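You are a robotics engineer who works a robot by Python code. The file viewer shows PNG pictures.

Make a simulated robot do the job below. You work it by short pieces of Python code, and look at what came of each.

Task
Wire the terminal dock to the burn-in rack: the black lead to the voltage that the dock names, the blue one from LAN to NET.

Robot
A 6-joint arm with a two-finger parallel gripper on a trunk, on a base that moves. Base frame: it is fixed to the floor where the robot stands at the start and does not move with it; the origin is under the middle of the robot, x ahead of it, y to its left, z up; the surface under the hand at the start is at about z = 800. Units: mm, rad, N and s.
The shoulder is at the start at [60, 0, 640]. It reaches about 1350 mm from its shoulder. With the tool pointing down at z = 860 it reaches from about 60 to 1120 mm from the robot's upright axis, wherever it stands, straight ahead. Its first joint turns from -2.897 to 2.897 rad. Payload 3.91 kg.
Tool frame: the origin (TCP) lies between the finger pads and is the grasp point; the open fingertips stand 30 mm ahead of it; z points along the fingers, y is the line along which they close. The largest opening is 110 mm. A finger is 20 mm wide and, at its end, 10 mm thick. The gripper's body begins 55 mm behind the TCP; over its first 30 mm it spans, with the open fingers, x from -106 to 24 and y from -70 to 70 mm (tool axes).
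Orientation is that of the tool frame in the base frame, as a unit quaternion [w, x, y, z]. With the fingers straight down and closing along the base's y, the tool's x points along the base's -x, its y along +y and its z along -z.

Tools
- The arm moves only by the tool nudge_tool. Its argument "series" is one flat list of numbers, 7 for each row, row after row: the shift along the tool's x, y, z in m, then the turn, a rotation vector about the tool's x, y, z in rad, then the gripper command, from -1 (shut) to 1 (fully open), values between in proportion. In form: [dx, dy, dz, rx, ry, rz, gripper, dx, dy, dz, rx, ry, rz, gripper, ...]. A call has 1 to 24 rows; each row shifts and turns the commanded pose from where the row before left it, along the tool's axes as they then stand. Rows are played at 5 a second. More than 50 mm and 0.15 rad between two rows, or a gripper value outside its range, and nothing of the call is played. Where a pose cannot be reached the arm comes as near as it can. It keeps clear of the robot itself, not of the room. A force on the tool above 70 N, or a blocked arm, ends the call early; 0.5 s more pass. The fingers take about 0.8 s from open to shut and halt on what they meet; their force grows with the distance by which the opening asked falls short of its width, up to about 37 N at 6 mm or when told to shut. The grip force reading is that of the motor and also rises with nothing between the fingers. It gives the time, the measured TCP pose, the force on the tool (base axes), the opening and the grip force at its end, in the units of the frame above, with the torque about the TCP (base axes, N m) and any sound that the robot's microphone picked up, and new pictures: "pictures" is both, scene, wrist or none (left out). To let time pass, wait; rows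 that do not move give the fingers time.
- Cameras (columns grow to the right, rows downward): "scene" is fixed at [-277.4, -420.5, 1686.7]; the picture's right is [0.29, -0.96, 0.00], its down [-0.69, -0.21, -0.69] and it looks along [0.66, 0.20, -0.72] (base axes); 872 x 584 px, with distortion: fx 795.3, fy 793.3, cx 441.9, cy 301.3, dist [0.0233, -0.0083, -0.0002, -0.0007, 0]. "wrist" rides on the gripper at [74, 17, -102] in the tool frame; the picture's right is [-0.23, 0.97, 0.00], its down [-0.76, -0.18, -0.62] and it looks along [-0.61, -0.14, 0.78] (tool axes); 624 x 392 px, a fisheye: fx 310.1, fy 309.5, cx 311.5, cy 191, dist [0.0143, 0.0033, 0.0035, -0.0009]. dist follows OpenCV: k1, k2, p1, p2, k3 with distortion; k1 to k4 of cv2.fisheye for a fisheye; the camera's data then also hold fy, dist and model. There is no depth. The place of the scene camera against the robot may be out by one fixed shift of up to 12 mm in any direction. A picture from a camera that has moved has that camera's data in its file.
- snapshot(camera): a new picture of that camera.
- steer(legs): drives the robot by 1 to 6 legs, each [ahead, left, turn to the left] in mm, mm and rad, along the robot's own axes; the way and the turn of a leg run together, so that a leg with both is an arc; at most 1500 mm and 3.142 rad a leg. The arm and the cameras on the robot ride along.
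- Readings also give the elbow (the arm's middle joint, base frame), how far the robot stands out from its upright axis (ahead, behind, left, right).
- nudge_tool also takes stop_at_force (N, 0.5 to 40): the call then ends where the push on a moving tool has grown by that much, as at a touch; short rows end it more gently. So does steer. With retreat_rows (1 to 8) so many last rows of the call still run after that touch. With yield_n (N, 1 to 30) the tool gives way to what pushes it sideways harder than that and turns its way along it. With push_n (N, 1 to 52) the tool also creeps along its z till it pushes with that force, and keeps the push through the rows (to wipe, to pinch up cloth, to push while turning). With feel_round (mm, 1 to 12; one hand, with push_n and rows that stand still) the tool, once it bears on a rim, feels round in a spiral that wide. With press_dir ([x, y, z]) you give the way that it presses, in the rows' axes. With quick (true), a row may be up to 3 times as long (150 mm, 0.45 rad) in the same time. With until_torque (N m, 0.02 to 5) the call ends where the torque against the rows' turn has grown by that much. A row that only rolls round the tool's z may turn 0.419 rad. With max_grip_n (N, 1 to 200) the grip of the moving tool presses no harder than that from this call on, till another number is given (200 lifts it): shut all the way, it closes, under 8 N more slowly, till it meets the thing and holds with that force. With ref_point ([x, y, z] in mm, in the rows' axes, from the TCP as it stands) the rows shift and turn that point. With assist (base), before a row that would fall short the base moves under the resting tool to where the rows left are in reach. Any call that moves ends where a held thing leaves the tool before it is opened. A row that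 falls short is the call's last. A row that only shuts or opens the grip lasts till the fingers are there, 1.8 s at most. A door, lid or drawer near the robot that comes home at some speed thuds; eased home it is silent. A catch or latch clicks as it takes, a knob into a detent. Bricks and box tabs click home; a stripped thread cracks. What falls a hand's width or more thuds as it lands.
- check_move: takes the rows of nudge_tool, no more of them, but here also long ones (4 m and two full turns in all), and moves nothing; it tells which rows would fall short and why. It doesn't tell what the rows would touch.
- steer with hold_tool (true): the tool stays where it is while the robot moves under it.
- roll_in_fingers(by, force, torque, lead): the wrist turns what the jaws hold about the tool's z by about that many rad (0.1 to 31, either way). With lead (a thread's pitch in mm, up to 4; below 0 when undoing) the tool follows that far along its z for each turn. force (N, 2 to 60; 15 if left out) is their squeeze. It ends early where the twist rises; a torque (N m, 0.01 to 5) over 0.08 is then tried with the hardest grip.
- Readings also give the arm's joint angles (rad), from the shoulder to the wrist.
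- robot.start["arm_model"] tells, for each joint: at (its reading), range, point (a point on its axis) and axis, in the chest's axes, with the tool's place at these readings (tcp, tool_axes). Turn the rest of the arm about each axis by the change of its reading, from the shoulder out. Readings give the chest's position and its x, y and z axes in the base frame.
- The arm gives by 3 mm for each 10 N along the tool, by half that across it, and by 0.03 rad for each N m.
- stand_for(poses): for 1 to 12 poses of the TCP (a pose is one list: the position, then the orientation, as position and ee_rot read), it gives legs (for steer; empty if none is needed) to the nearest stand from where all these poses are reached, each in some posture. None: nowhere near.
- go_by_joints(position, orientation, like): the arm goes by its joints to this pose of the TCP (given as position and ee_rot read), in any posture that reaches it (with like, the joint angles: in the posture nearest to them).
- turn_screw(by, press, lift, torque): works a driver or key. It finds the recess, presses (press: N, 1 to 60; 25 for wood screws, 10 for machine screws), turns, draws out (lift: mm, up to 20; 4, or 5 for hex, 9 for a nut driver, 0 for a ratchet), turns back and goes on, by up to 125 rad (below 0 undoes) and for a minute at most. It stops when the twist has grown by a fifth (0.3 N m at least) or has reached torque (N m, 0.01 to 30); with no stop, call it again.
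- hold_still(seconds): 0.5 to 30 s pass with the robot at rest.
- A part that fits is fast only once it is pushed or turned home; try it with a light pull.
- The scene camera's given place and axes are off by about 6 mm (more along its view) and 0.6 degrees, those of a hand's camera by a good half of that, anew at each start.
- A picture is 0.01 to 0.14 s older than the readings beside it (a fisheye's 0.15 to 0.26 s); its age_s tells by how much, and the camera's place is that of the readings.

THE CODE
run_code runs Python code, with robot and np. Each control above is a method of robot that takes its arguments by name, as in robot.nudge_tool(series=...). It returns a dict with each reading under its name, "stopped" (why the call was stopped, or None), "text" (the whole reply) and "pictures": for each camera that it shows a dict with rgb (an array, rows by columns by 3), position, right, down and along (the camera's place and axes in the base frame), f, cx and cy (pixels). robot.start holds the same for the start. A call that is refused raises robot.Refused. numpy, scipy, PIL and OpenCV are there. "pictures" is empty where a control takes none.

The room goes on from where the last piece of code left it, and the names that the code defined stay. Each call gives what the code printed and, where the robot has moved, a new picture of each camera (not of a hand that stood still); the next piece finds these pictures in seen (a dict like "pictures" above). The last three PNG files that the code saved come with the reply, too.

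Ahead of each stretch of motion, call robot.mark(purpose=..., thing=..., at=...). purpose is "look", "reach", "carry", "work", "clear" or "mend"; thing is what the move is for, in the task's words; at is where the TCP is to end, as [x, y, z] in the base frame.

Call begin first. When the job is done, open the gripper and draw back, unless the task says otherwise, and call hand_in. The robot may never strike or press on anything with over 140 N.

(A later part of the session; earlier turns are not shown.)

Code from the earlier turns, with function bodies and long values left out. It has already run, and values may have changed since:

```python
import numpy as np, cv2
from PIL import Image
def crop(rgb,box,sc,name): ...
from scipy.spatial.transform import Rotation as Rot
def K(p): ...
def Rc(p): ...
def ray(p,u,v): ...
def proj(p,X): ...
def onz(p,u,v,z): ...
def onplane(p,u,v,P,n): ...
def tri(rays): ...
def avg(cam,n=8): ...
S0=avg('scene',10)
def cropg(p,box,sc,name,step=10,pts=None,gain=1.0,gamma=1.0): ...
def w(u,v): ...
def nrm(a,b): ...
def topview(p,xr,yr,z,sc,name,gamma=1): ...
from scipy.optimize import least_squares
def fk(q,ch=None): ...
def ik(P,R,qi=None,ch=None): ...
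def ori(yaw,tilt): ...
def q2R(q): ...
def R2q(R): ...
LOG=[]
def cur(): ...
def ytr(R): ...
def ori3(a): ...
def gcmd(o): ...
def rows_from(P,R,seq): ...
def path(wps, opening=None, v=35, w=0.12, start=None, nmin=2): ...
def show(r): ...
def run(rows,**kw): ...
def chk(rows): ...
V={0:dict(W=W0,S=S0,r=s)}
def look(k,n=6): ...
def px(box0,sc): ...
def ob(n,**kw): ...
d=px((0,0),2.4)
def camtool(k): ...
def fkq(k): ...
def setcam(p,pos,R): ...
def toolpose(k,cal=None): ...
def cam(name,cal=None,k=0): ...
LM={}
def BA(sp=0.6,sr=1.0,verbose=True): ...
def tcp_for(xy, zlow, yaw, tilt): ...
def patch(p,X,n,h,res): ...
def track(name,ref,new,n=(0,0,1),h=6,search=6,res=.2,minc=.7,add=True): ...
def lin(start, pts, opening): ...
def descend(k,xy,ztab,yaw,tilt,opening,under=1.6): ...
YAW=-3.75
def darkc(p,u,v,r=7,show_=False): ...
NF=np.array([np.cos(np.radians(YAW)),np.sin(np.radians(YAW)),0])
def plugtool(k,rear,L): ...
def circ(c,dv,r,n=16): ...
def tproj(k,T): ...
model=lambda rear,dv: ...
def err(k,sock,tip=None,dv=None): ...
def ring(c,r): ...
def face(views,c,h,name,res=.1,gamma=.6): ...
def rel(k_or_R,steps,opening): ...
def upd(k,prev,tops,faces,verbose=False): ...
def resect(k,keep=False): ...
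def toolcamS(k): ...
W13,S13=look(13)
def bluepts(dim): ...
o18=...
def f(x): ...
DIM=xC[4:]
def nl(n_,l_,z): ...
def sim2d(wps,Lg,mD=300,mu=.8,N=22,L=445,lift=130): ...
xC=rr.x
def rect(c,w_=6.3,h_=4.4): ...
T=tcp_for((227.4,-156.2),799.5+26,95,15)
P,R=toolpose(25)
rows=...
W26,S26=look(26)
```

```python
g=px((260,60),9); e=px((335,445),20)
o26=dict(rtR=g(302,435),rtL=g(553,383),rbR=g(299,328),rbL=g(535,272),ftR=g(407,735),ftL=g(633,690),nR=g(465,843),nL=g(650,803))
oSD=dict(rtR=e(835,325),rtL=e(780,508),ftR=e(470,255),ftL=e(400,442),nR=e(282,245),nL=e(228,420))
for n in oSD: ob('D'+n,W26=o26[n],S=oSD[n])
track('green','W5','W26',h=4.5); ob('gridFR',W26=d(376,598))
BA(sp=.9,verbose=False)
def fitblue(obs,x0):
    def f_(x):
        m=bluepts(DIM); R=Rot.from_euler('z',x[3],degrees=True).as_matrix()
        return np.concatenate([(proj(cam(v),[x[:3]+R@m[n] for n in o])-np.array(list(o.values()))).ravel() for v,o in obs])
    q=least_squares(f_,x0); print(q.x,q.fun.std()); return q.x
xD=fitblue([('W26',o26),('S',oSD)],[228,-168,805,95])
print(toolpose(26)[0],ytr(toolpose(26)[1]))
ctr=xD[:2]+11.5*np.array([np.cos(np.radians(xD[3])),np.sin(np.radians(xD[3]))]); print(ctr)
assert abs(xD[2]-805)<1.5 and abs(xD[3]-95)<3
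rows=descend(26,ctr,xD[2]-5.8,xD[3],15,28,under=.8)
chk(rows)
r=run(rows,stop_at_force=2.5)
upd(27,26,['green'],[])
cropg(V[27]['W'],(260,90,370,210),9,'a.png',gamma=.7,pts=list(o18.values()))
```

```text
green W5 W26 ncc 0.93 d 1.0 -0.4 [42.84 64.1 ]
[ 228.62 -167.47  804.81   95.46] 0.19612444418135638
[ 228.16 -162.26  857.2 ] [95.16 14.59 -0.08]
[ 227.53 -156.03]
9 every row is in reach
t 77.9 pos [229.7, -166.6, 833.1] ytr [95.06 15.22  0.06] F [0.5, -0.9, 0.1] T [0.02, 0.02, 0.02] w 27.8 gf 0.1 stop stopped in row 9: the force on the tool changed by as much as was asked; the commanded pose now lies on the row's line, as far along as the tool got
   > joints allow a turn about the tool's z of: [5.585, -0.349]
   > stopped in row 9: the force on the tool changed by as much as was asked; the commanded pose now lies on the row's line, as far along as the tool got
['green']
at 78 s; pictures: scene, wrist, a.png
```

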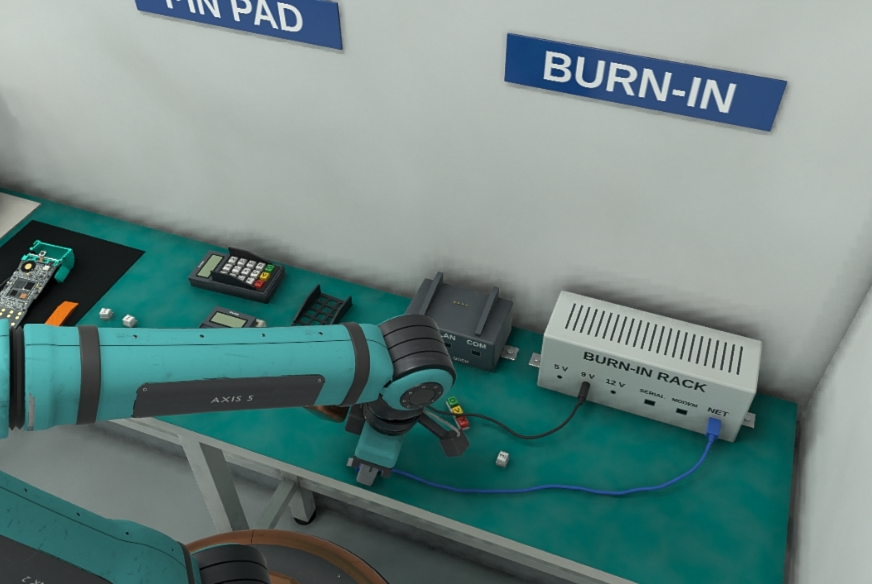

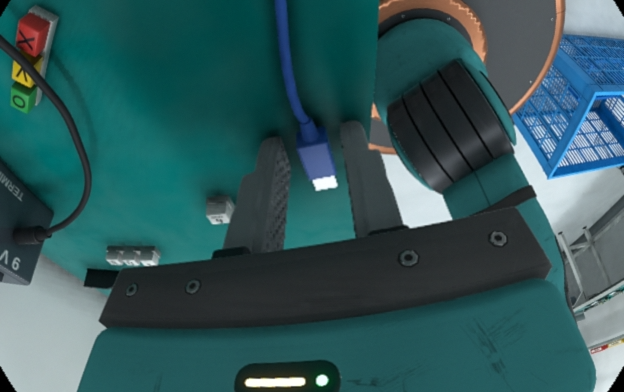

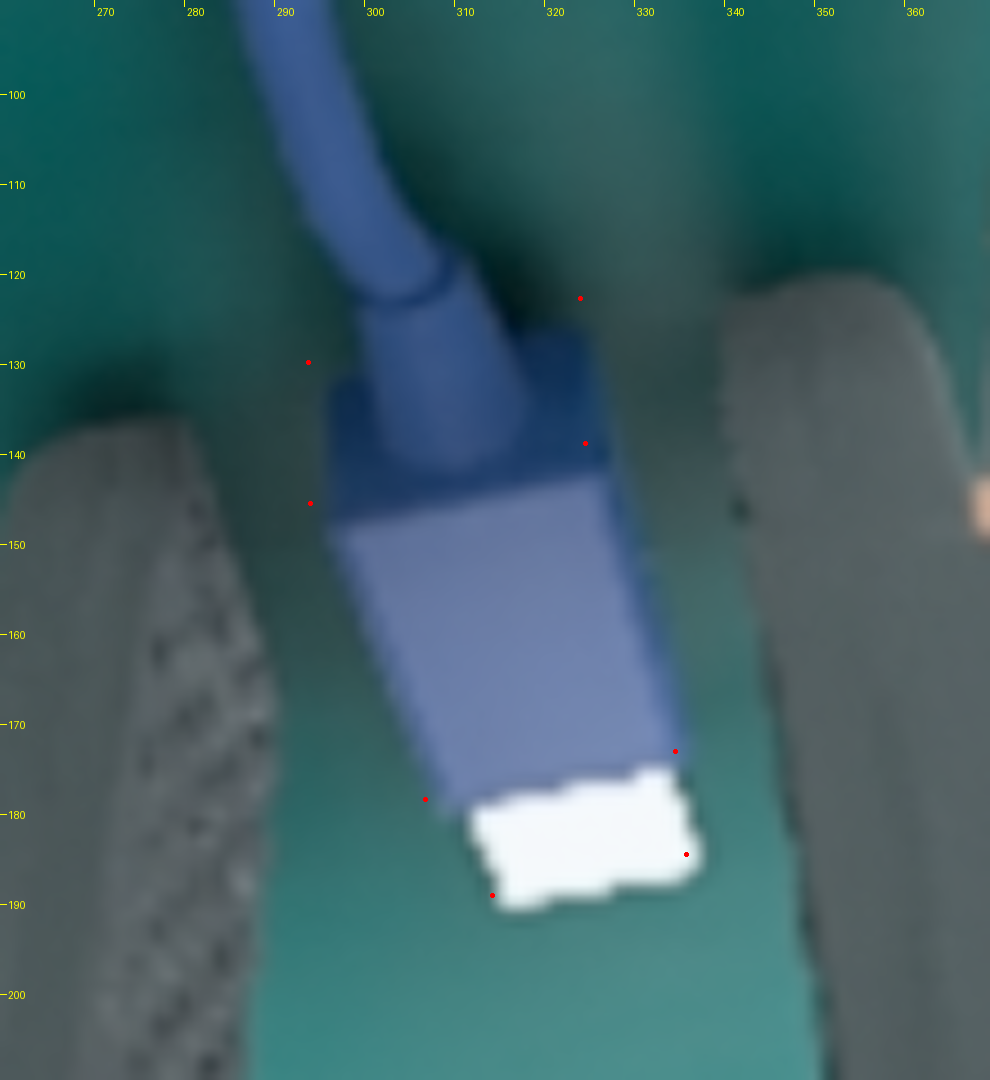

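```python
g=px((260,90),9)
o27=dict(rtR=g(330,528),rtL=g(612,472),rbR=g(326,383),rbL=g(588,321),ftR=g(443,818),ftL=g(695,767),nR=g(505,910),nL=g(701,870))
for n in oSD: ob('D'+n,W27=o27[n])
resect(27,keep=True)
P,R=toolpose(27); print(P,ytr(R),'low corner',P+R@[10,0,30],'rear in tool',R.T@(xD[:3]-P))
r=run([[0,0,0,0,0,0,-1]])
assert 12<r['width']<17
robot.mark(purpose='carry',thing="blue lead's plug to the dock's LAN socket",at=[396,-200,861])
rows=path([nl(243,-165,880)+[90,15],nl(290,-178,940)+[55,15],nl(350,-176,940)+[12,15],nl(380,-173,903)+[YAW,15]],start=(P,R),v=24,w=.11)
chk(rows); r=run(rows)
W28,S28=look(28)
topview(cam('S',k=28),(150,480),(-720,0),803,2,'a.png',gamma=.8);
cropg(W28,(0,0,624,280),2.4,'b.png',step=20,pts=proj(cam('W28'),[LM[n] for n in ['lan','com','r5','r12','ser','hash','zero','star','green','red','k3']]),gamma=.8)
cropg(W28,(260,90,370,210),9,'c.png',gamma=.7,pts=list(o18.values()))
```

```text
resect rms 0.31
[ 228.85 -165.87  831.12] [95.13 15.05  0.16] low corner [ 228.93 -167.74  799.55] rear in tool [ 8.35  0.3  25.  ]
t 78.5 pos [230.0, -166.5, 833.0] ytr [95.04 15.23  0.23] F [-1.0, -0.7, 1.8] T [-0.01, 0.04, 0.01] w 13.9 gf 37.0 stop None
   > mean force: [-0.34, -0.19, 0.98]
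   > joints allow a turn about the tool's z of: [5.585, -0.349]
19 every row is in reach
t 83.1 pos [368.7, -199.9, 902.7] ytr [-3.53 15.39  0.48] F [1.1, 0.2, -0.2] T [0.0, -0.02, -0.02] w 13.9 gf 37.3 stop None
   > joints allow a turn about the tool's z of: [3.665, -2.269]
at 83 s; pictures: scene, wrist, a.png, b.png, c.png
```

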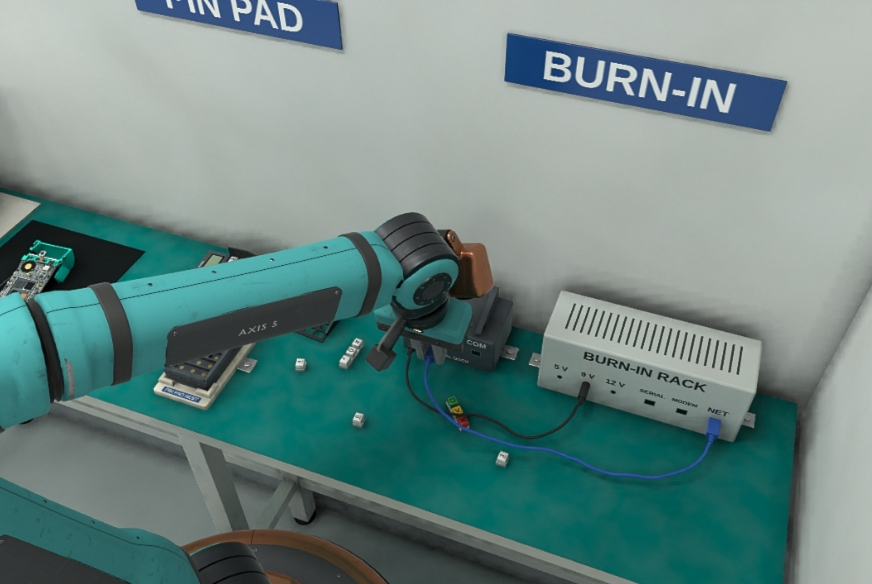

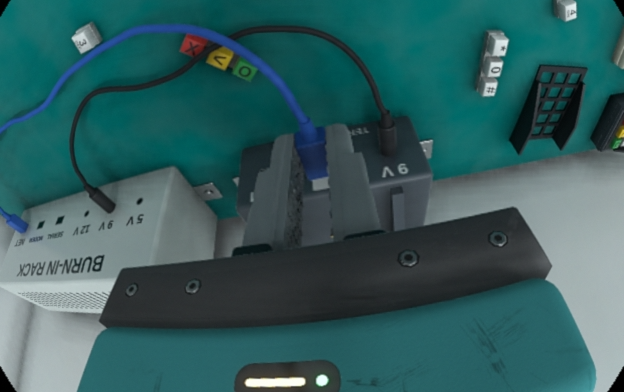

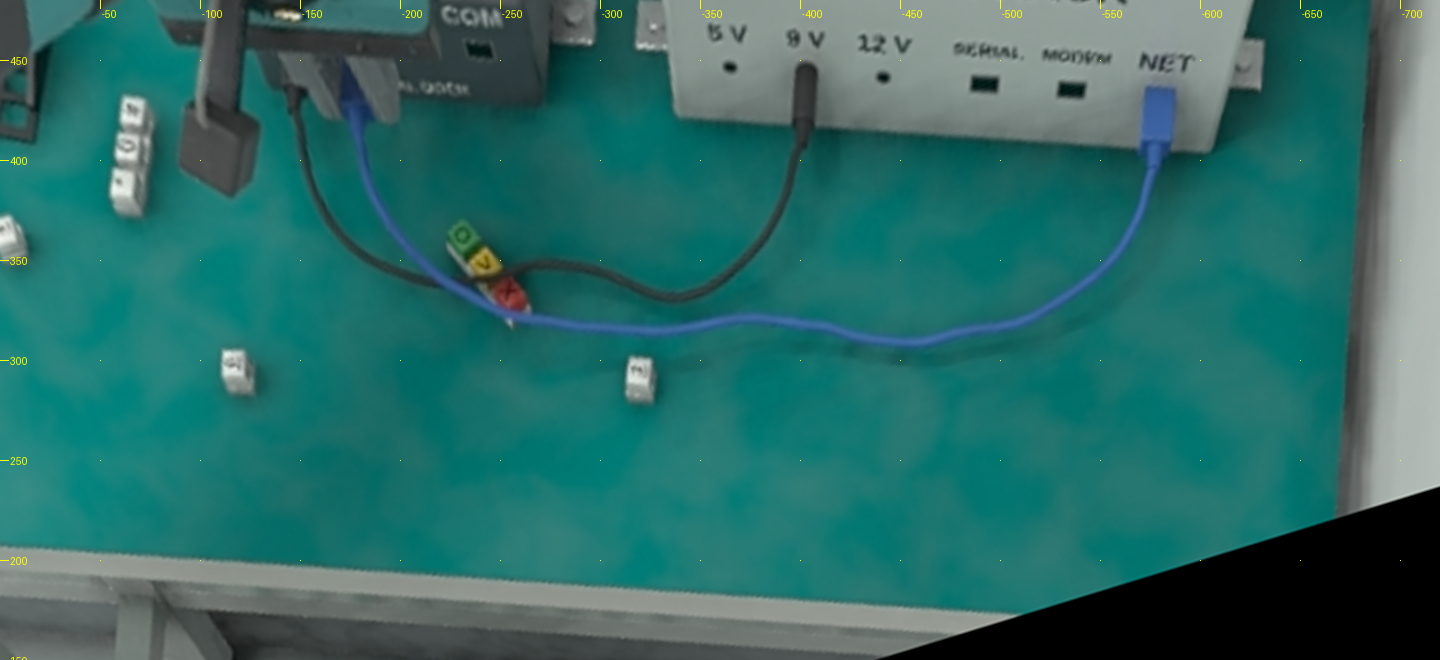

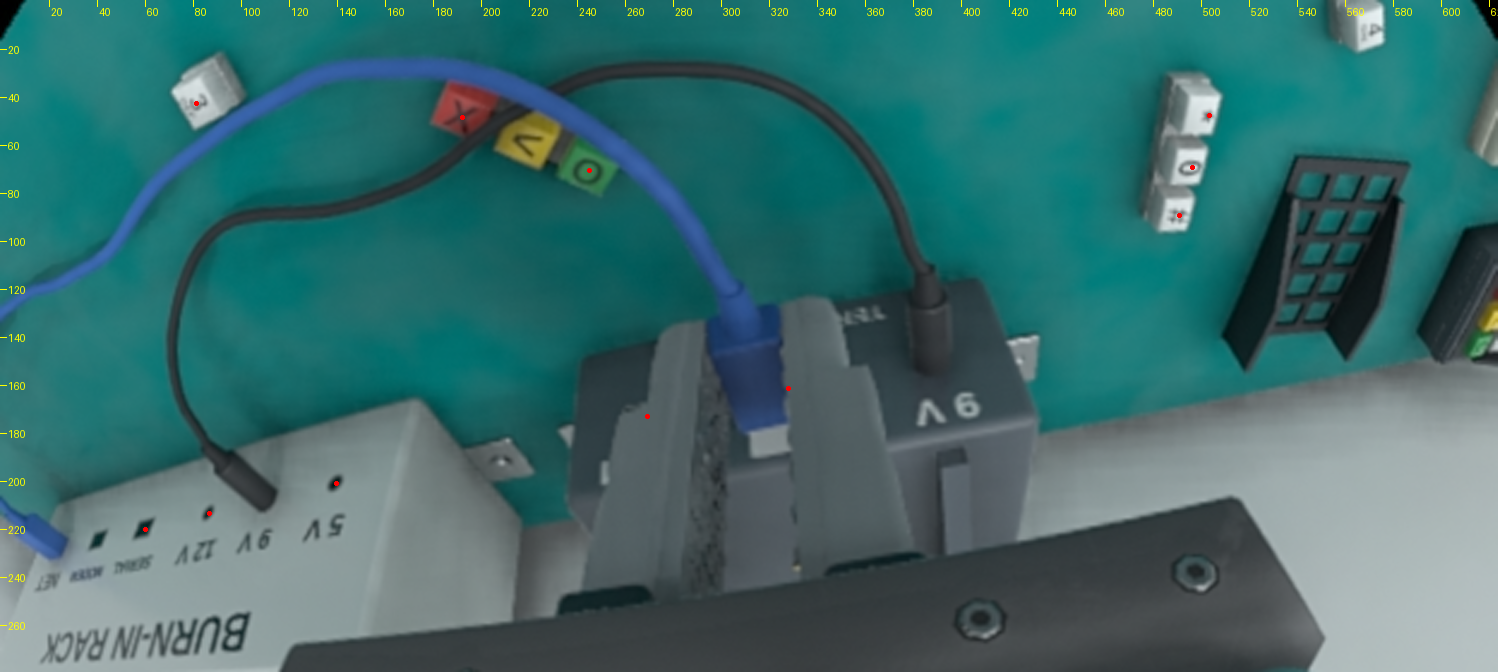

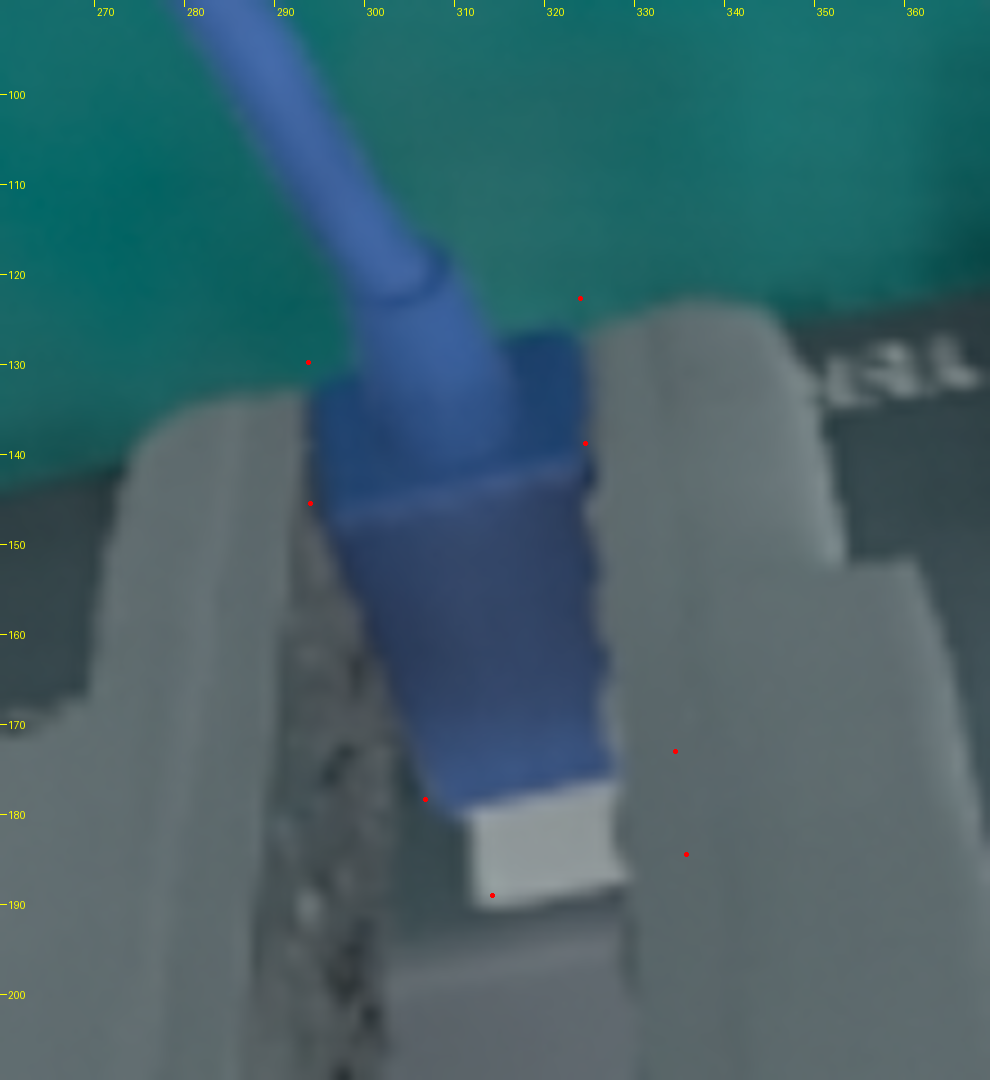

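```python
for n in ['hash','zero','star','hole12','hole32','gridFR','gridFL','green']: track(n,'W5','W28',h=4.5 if n[:4]!='hole' else 8,minc=.85)
for n in ['r5','r12','ser','mod']: track(n,'W5','W28',n=NF,h=8,minc=.85)
BA(sp=.9,verbose=False)
rr=least_squares(f,xC); xC=rr.x
REARC,DV,TIPC=plugtool(18,xC[:3],39); TIP=TIPC+1.6*DV; print(TIP,LM['lan'],LM['com'])
err(28,LM['lan'])
Rt=ori(YAW,15.1); T=LM['lan']+[0,0,.4]-7*NF-Rt@TIP; print(T)
rows=path([list(T-6*NF+[0,0,8])+[YAW,15.1],list(T)+[YAW,15.1]],start=toolpose(28),v=12)
chk(rows); r=run(rows)
upd(29,28,['hash','zero','star','hole12','hole32','gridFR','green'],['r12','ser','mod','r5'],verbose=True); BA(sp=.9,verbose=False)
err(29,LM['lan'])
cropg(V[29]['W'],(0,0,624,280),2.4,'a.png',step=20,gamma=.8)
cropg(V[29]['W'],(275,105,360,215),10,'b.png',gamma=.6,pts=np.r_[proj(cam('W29'),rect(LM['lan'])),list(o18.values())])
face(['W7','W13','W29'],LM['lan'],(65,16),'c.png',gamma=.6)
```

```text
hash W5 W28 ncc 0.97 d 0.8 0.0 [490.13  89.39]
zero W5 W28 ncc 0.97 d 0.8 0.0 [495.19  69.7 ]
star W5 W28 ncc 0.99 d 0.8 0.2 [502.43  47.84]
hole12 W5 W28 ncc 0.98 d 1.0 -0.2 [560.07  76.94]
hole32 W5 W28 ncc 0.94 d 0.8 -0.2 [547.61 104.86]
gridFR W5 W28 ncc 0.99 d 1.0 0.0 [539.84  64.23]
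gridFL W5 W28 ncc 1.00 d 1.2 -0.2 [587.    67.24]
green W5 W28 ncc 0.97 d 0.4 0.2 [244.37  70.8 ]
r5 W5 W28 ncc 1.00 d -1.0 0.4 [139.17 200.82]
r12 W5 W28 ncc 0.99 d -1.4 0.6 [ 86.24 213.13]
ser W5 W28 ncc 1.00 d -1.6 0.6 [ 59.47 219.7 ]
mod W5 W28 ncc 1.00 d -2.0 0.6 [ 40.37 224.45]
[-28.56   0.    34.32] [ 431.3  -201.97  835.19] [ 428.26 -245.79  835.26]
to go: in 26.62 left 0.16 up -41.16 | axis left 0.26 deg up 0.15 deg [ 368.23 -198.37  901.98] [-3.61 15.18  0.47]
[ 387.88 -199.12  861.28]
6 every row is in reach
t 84.8 pos [386.5, -197.0, 862.1] ytr [-3.91 15.07 -0.18] F [-0.2, 0.1, 0.1] T [0.03, 0.02, 0.0] w 13.9 gf 37.2 stop None
   > joints allow a turn about the tool's z of: [3.491, -2.269]
hash W28 W29 ncc 0.96 d 0.4 -0.4 [523.46 105.02]
zero W28 W29 ncc 0.98 d 0.4 -0.2 [531.58  81.59]
star W28 W29 ncc 1.00 d 0.4 -0.2 [542.2   55.34]
hole12 W28 W29 ncc 0.97 d -0.2 -0.4 [597.97  89.45]
hole32 W28 W29 ncc 0.92 d 0.0 -0.4 [581.07 120.64]
gridFR W28 W29 ncc 0.99 d 0.2 -0.4 [578.11  74.9 ]
green W28 W29 ncc 0.95 d 0.8 -0.2 [220.32  83.23]
r12 W28 W29 ncc 0.98 d -0.2 -0.2 [ 60.97 238.98]
ser W28 W29 ncc 1.00 d 0.0 0.0 [ 35.82 243.19]
mod W28 W29 ncc 1.00 d 0.0 0.0 [ 18.13 246.24]
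r5 W28 W29 ncc 1.00 d -0.4 0.0 [113.25 229.85]

['hash', 'zero', 'star', 'gridFR', 'hole12', 'hole32', 'r5', 'r12', 'ser', 'mod', 'green']
to go: in 7.49 left -0.96 up -0.24 | axis left -0.15 deg up -0.14 deg [ 387.58 -198.03  861.24] [-3.87 14.9  -0.15]
at 85 s; pictures: scene, wrist, a.png, b.png, c.png
```

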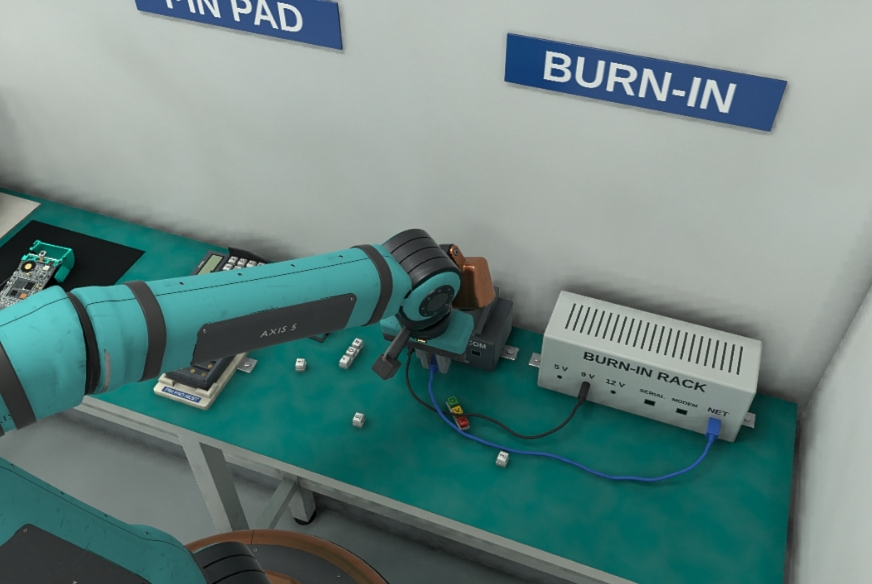

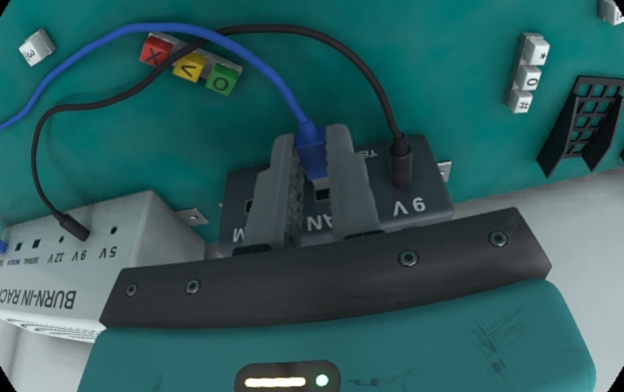

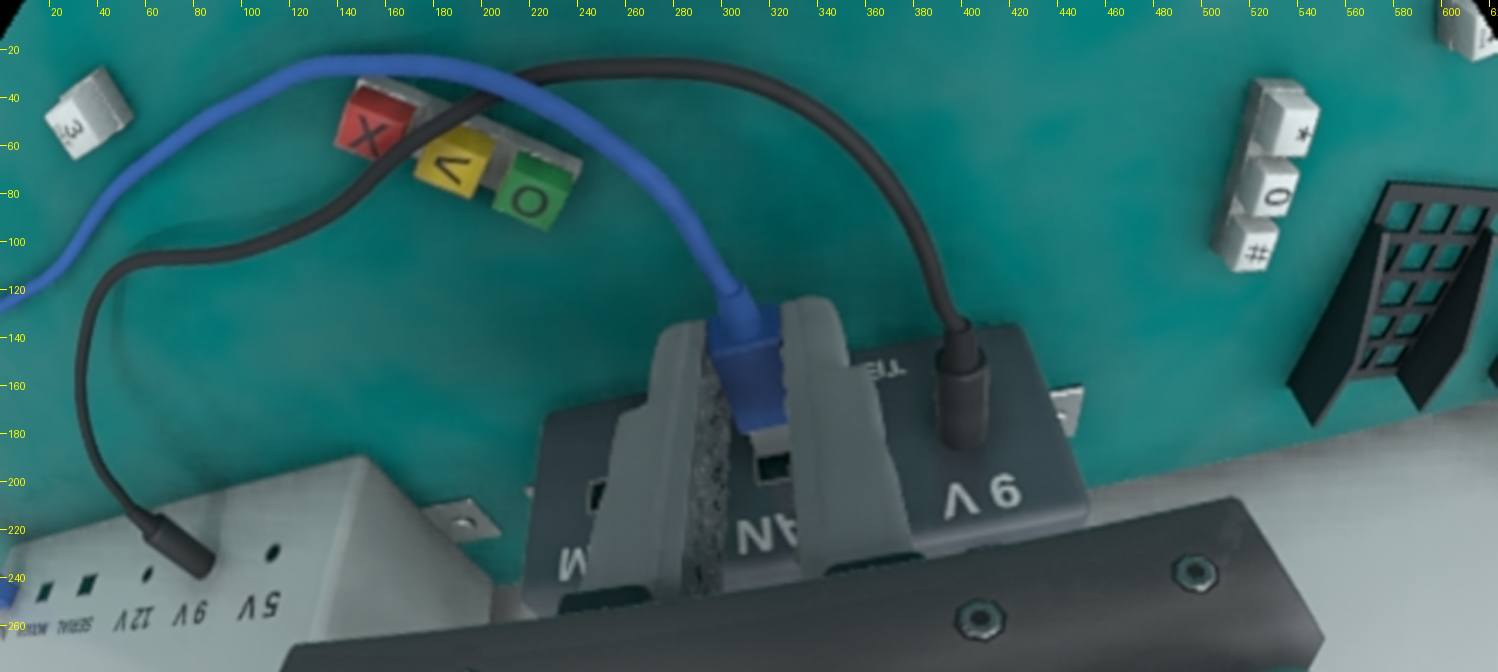

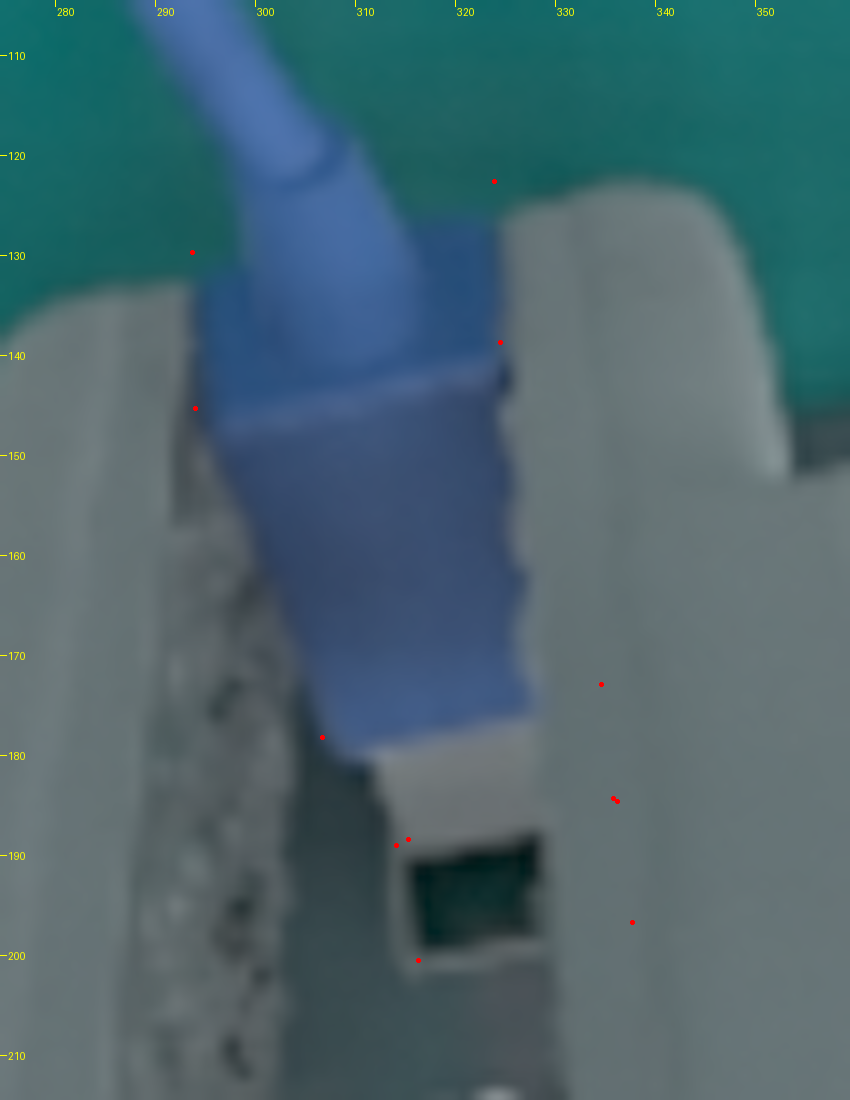

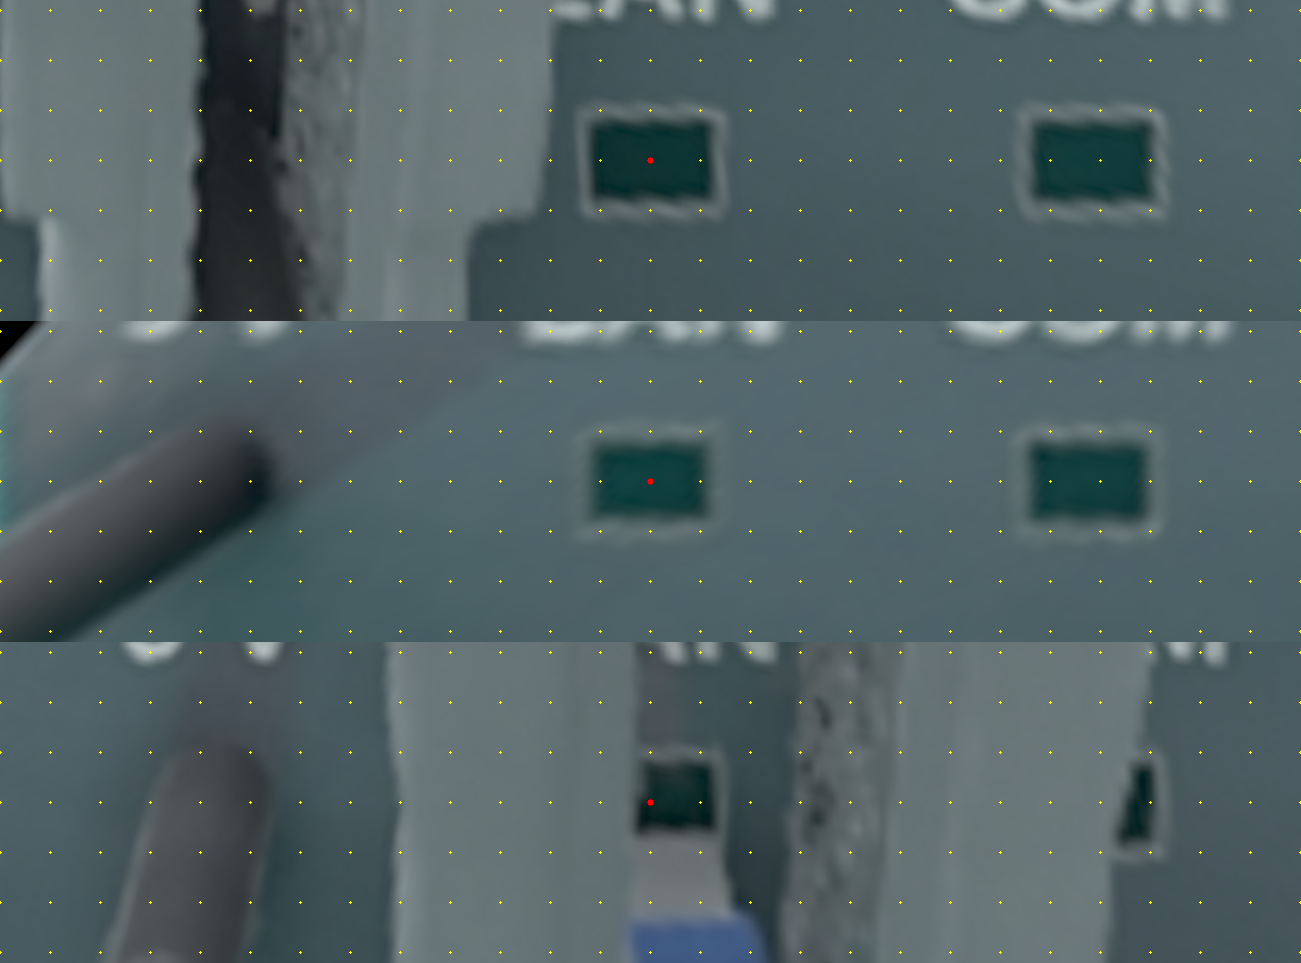

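```python
robot.mark(purpose='work',thing="push the blue plug into the dock's LAN socket",at=[408,-200,861])
rows=rel(29,[(2,-.75,0),(2.2,-.2,0)]+[(1.1,0,0)]*17+[(0,0,0)]*2,0)
r=run(rows,stop_at_force=17)
upd(30,29,['hash','zero','star','hole12','hole32','gridFR','green'],['r12','ser','r5']); resect(30)
err(30,LM['lan'])
cropg(V[30]['W'],(260,105,380,215),9,'a.png',gamma=.6,pts=list(o18.values()))
```

```text
t 89.2 pos [408.6, -201.2, 862.0] ytr [-4.01 14.5  -0.3 ] F [-9.8, -1.7, -1.0] T [-0.05, 0.27, -0.03] w 13.7 gf 37.0 stop None
   > mean force: [-9.01, -0.23, -0.71]
   > joints allow a turn about the tool's z of: [3.491, -2.269]
   > heard: snap
['hash', 'zero', 'star', 'gridFR', 'hole12', 'hole32', 'r5', 'r12', 'ser']
resect rms 0.16
to go: in -13.68 left 0.30 up -0.05 | axis left -0.25 deg up -0.73 deg [ 408.88 -200.63  861.42] [-3.96 14.31 -0.15]
at 89 s; pictures: scene, wrist, a.png
```

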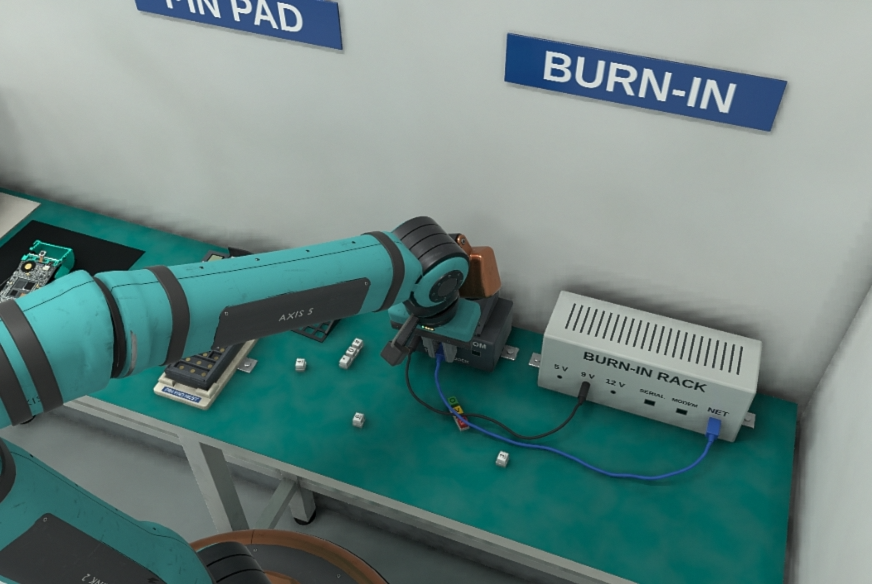

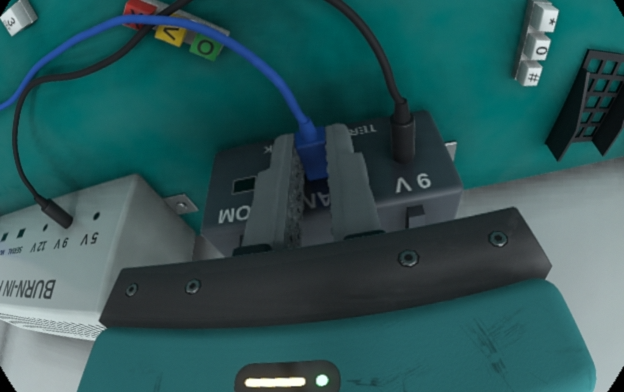

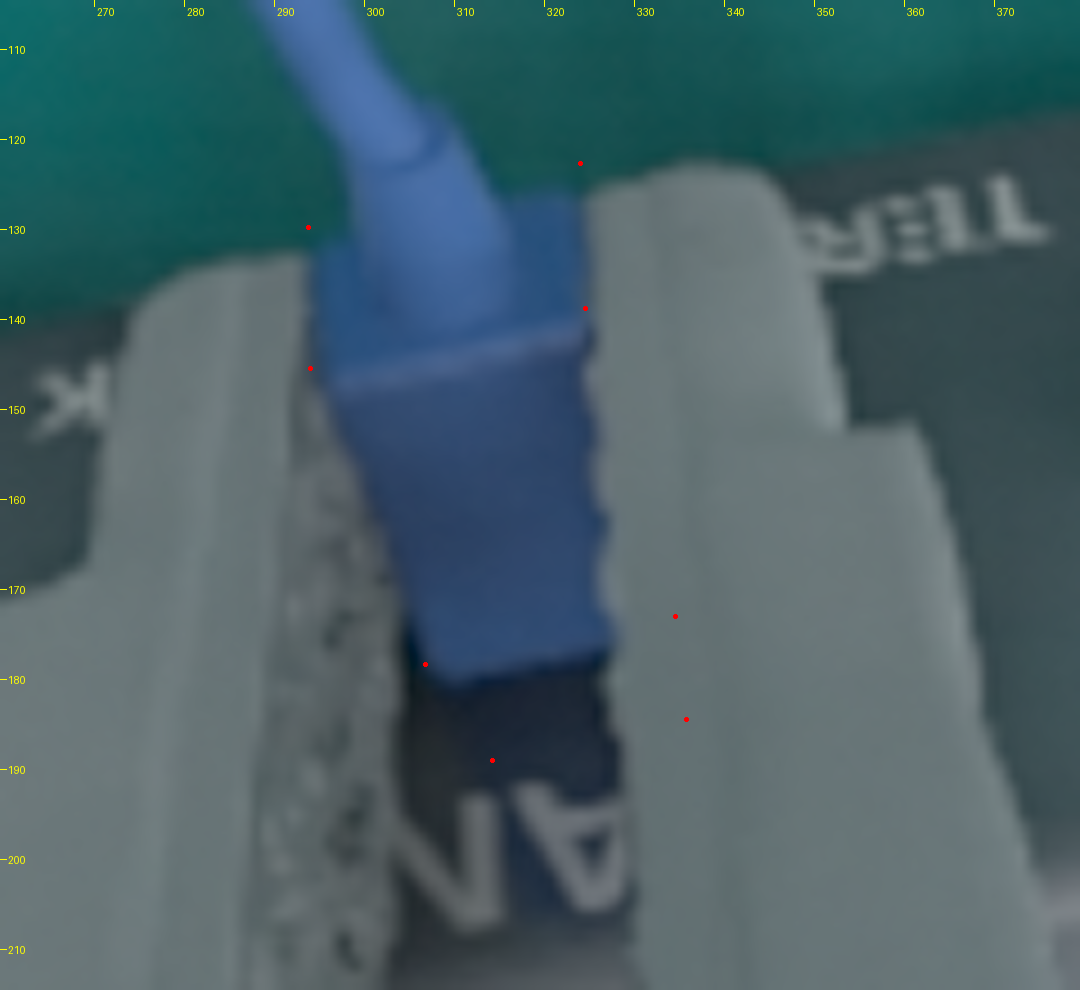

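```python
robot.mark(purpose='work',thing="light pull on the blue plug in LAN",at=[408,-200,861])
r=run(rel(30,[(-1.5,0,0),(-1.3,0,0),(-.9,0,0),(-.6,0,0),(0,0,0),(0,0,0)],0),stop_at_force=13.5)
upd(31,29,['hash','zero','star','hole12','hole32','gridFR'],['r12','ser','r5']); resect(31)
err(31,LM['lan'])
```

```text
t 90.6 pos [408.3, -201.2, 861.6] ytr [-3.91 15.07 -0.18] F [5.3, -1.0, -0.1] T [-0.04, -0.1, -0.03] w 13.7 gf 36.6 stop None
   > mean force: [4.39, -0.97, -0.41]
   > joints allow a turn about the tool's z of: [3.491, -2.269]
['hash', 'zero', 'star', 'gridFR', 'hole12', 'hole32', 'r5', 'r12', 'ser']
resect rms 0.16
to go: in -13.76 left 0.29 up -0.11 | axis left -0.22 deg up -0.02 deg [ 408.65 -200.62  861.04] [-3.93 15.02 -0.15]
at 91 s; pictures: scene, wrist
```

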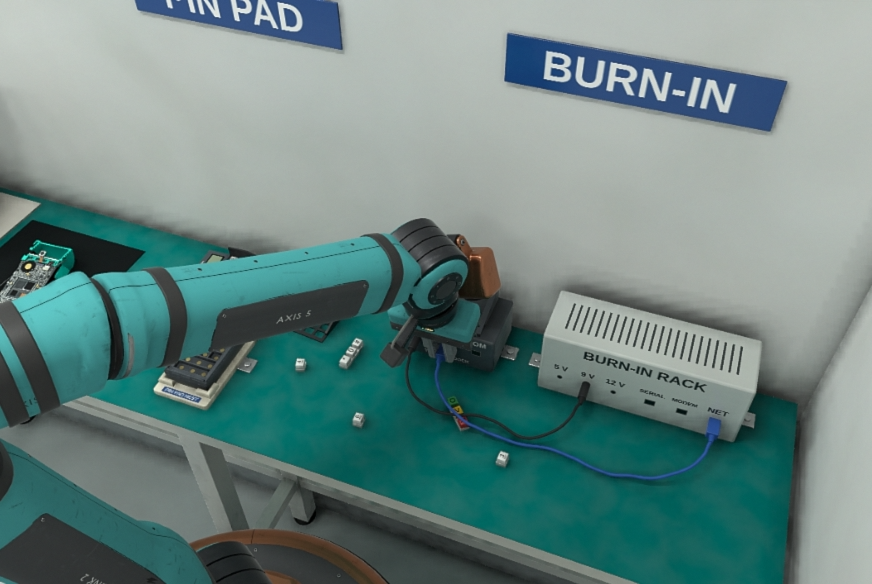

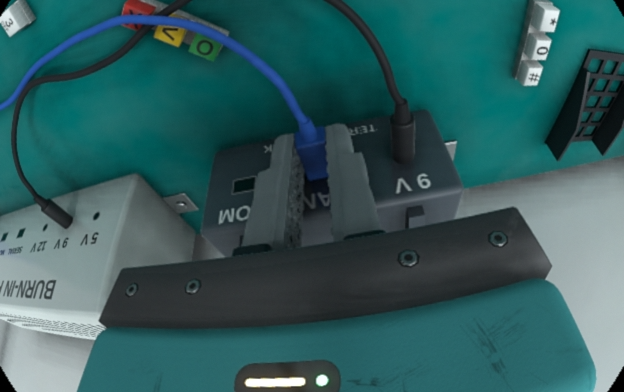

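```python
P,R=toolpose(31)
robot.mark(purpose='clear',thing="blue plug in LAN",at=[345,-196,1040])
rows=path([[403,-200.3,890,YAW,15],[375,-198,970,YAW,12],[345,-196,1040,YAW,8]],opening=26,start=(P-1*NF,R),v=28)
for i in range(3,len(rows)): rows[i][6]=1.0
chk(rows)
r=run([[0,0,0,0,0,0,gcmd(26)]])
r=run(rows)
W32,S32=look(32)
cropg(S32,(330,260,780,510),3.3,'a.png',gamma=.8,step=0)
def strip(p,box,sc): return cv2.resize(p['rgb'][box[1]:box[3],box[0]:box[2]],None,fx=sc,fy=sc,interpolation=cv2.INTER_CUBIC)
b1=(280,330,530,480); b2=(40,295,150,385)
top=np.hstack([strip(S0,b1,3),strip(S32,b1,3)]); bot=np.hstack([strip(V[3]['S'],b2,4.5),strip(S13,b2,4.5),strip(V[24]['S'],b2,4.5)])
out=np.zeros((top.shape[0]+bot.shape[0],1500,3),np.uint8); out[:top.shape[0]]=top; out[top.shape[0]:,:bot.shape[1]]=bot
Image.fromarray(out).save('b.png')
cropg(W32,(0,0,624,280),2.4,'c.png',step=0,gamma=.8)
print([l for r_ in LOG for l in r_['text'].split('\n') if 'heard' in l])
```

```text
9 every row is in reach
t 92.6 pos [408.3, -201.4, 861.6] ytr [-3.79 14.95 -0.2 ] F [-0.4, 0.3, -0.6] T [-0.03, -0.03, 0.04] w 25.4 gf 0.0 stop None
   > mean force: [0.25, 0.46, -0.19]
   > joints allow a turn about the tool's z of: [3.491, -2.269]
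t 95.2 pos [344.3, -196.2, 1040.4] ytr [-3.89  7.93 -0.31] F [-0.6, 0.5, 0.8] T [0.0, 0.02, -0.01] w 110.1 gf 0.1 stop None
   > joints allow a turn about the tool's z of: [3.491, -2.269]
['heard: snap', 'heard: snap', 'heard: snap', 'heard: snap']
at 95 s; pictures: scene, wrist, a.png, b.png, c.png
```

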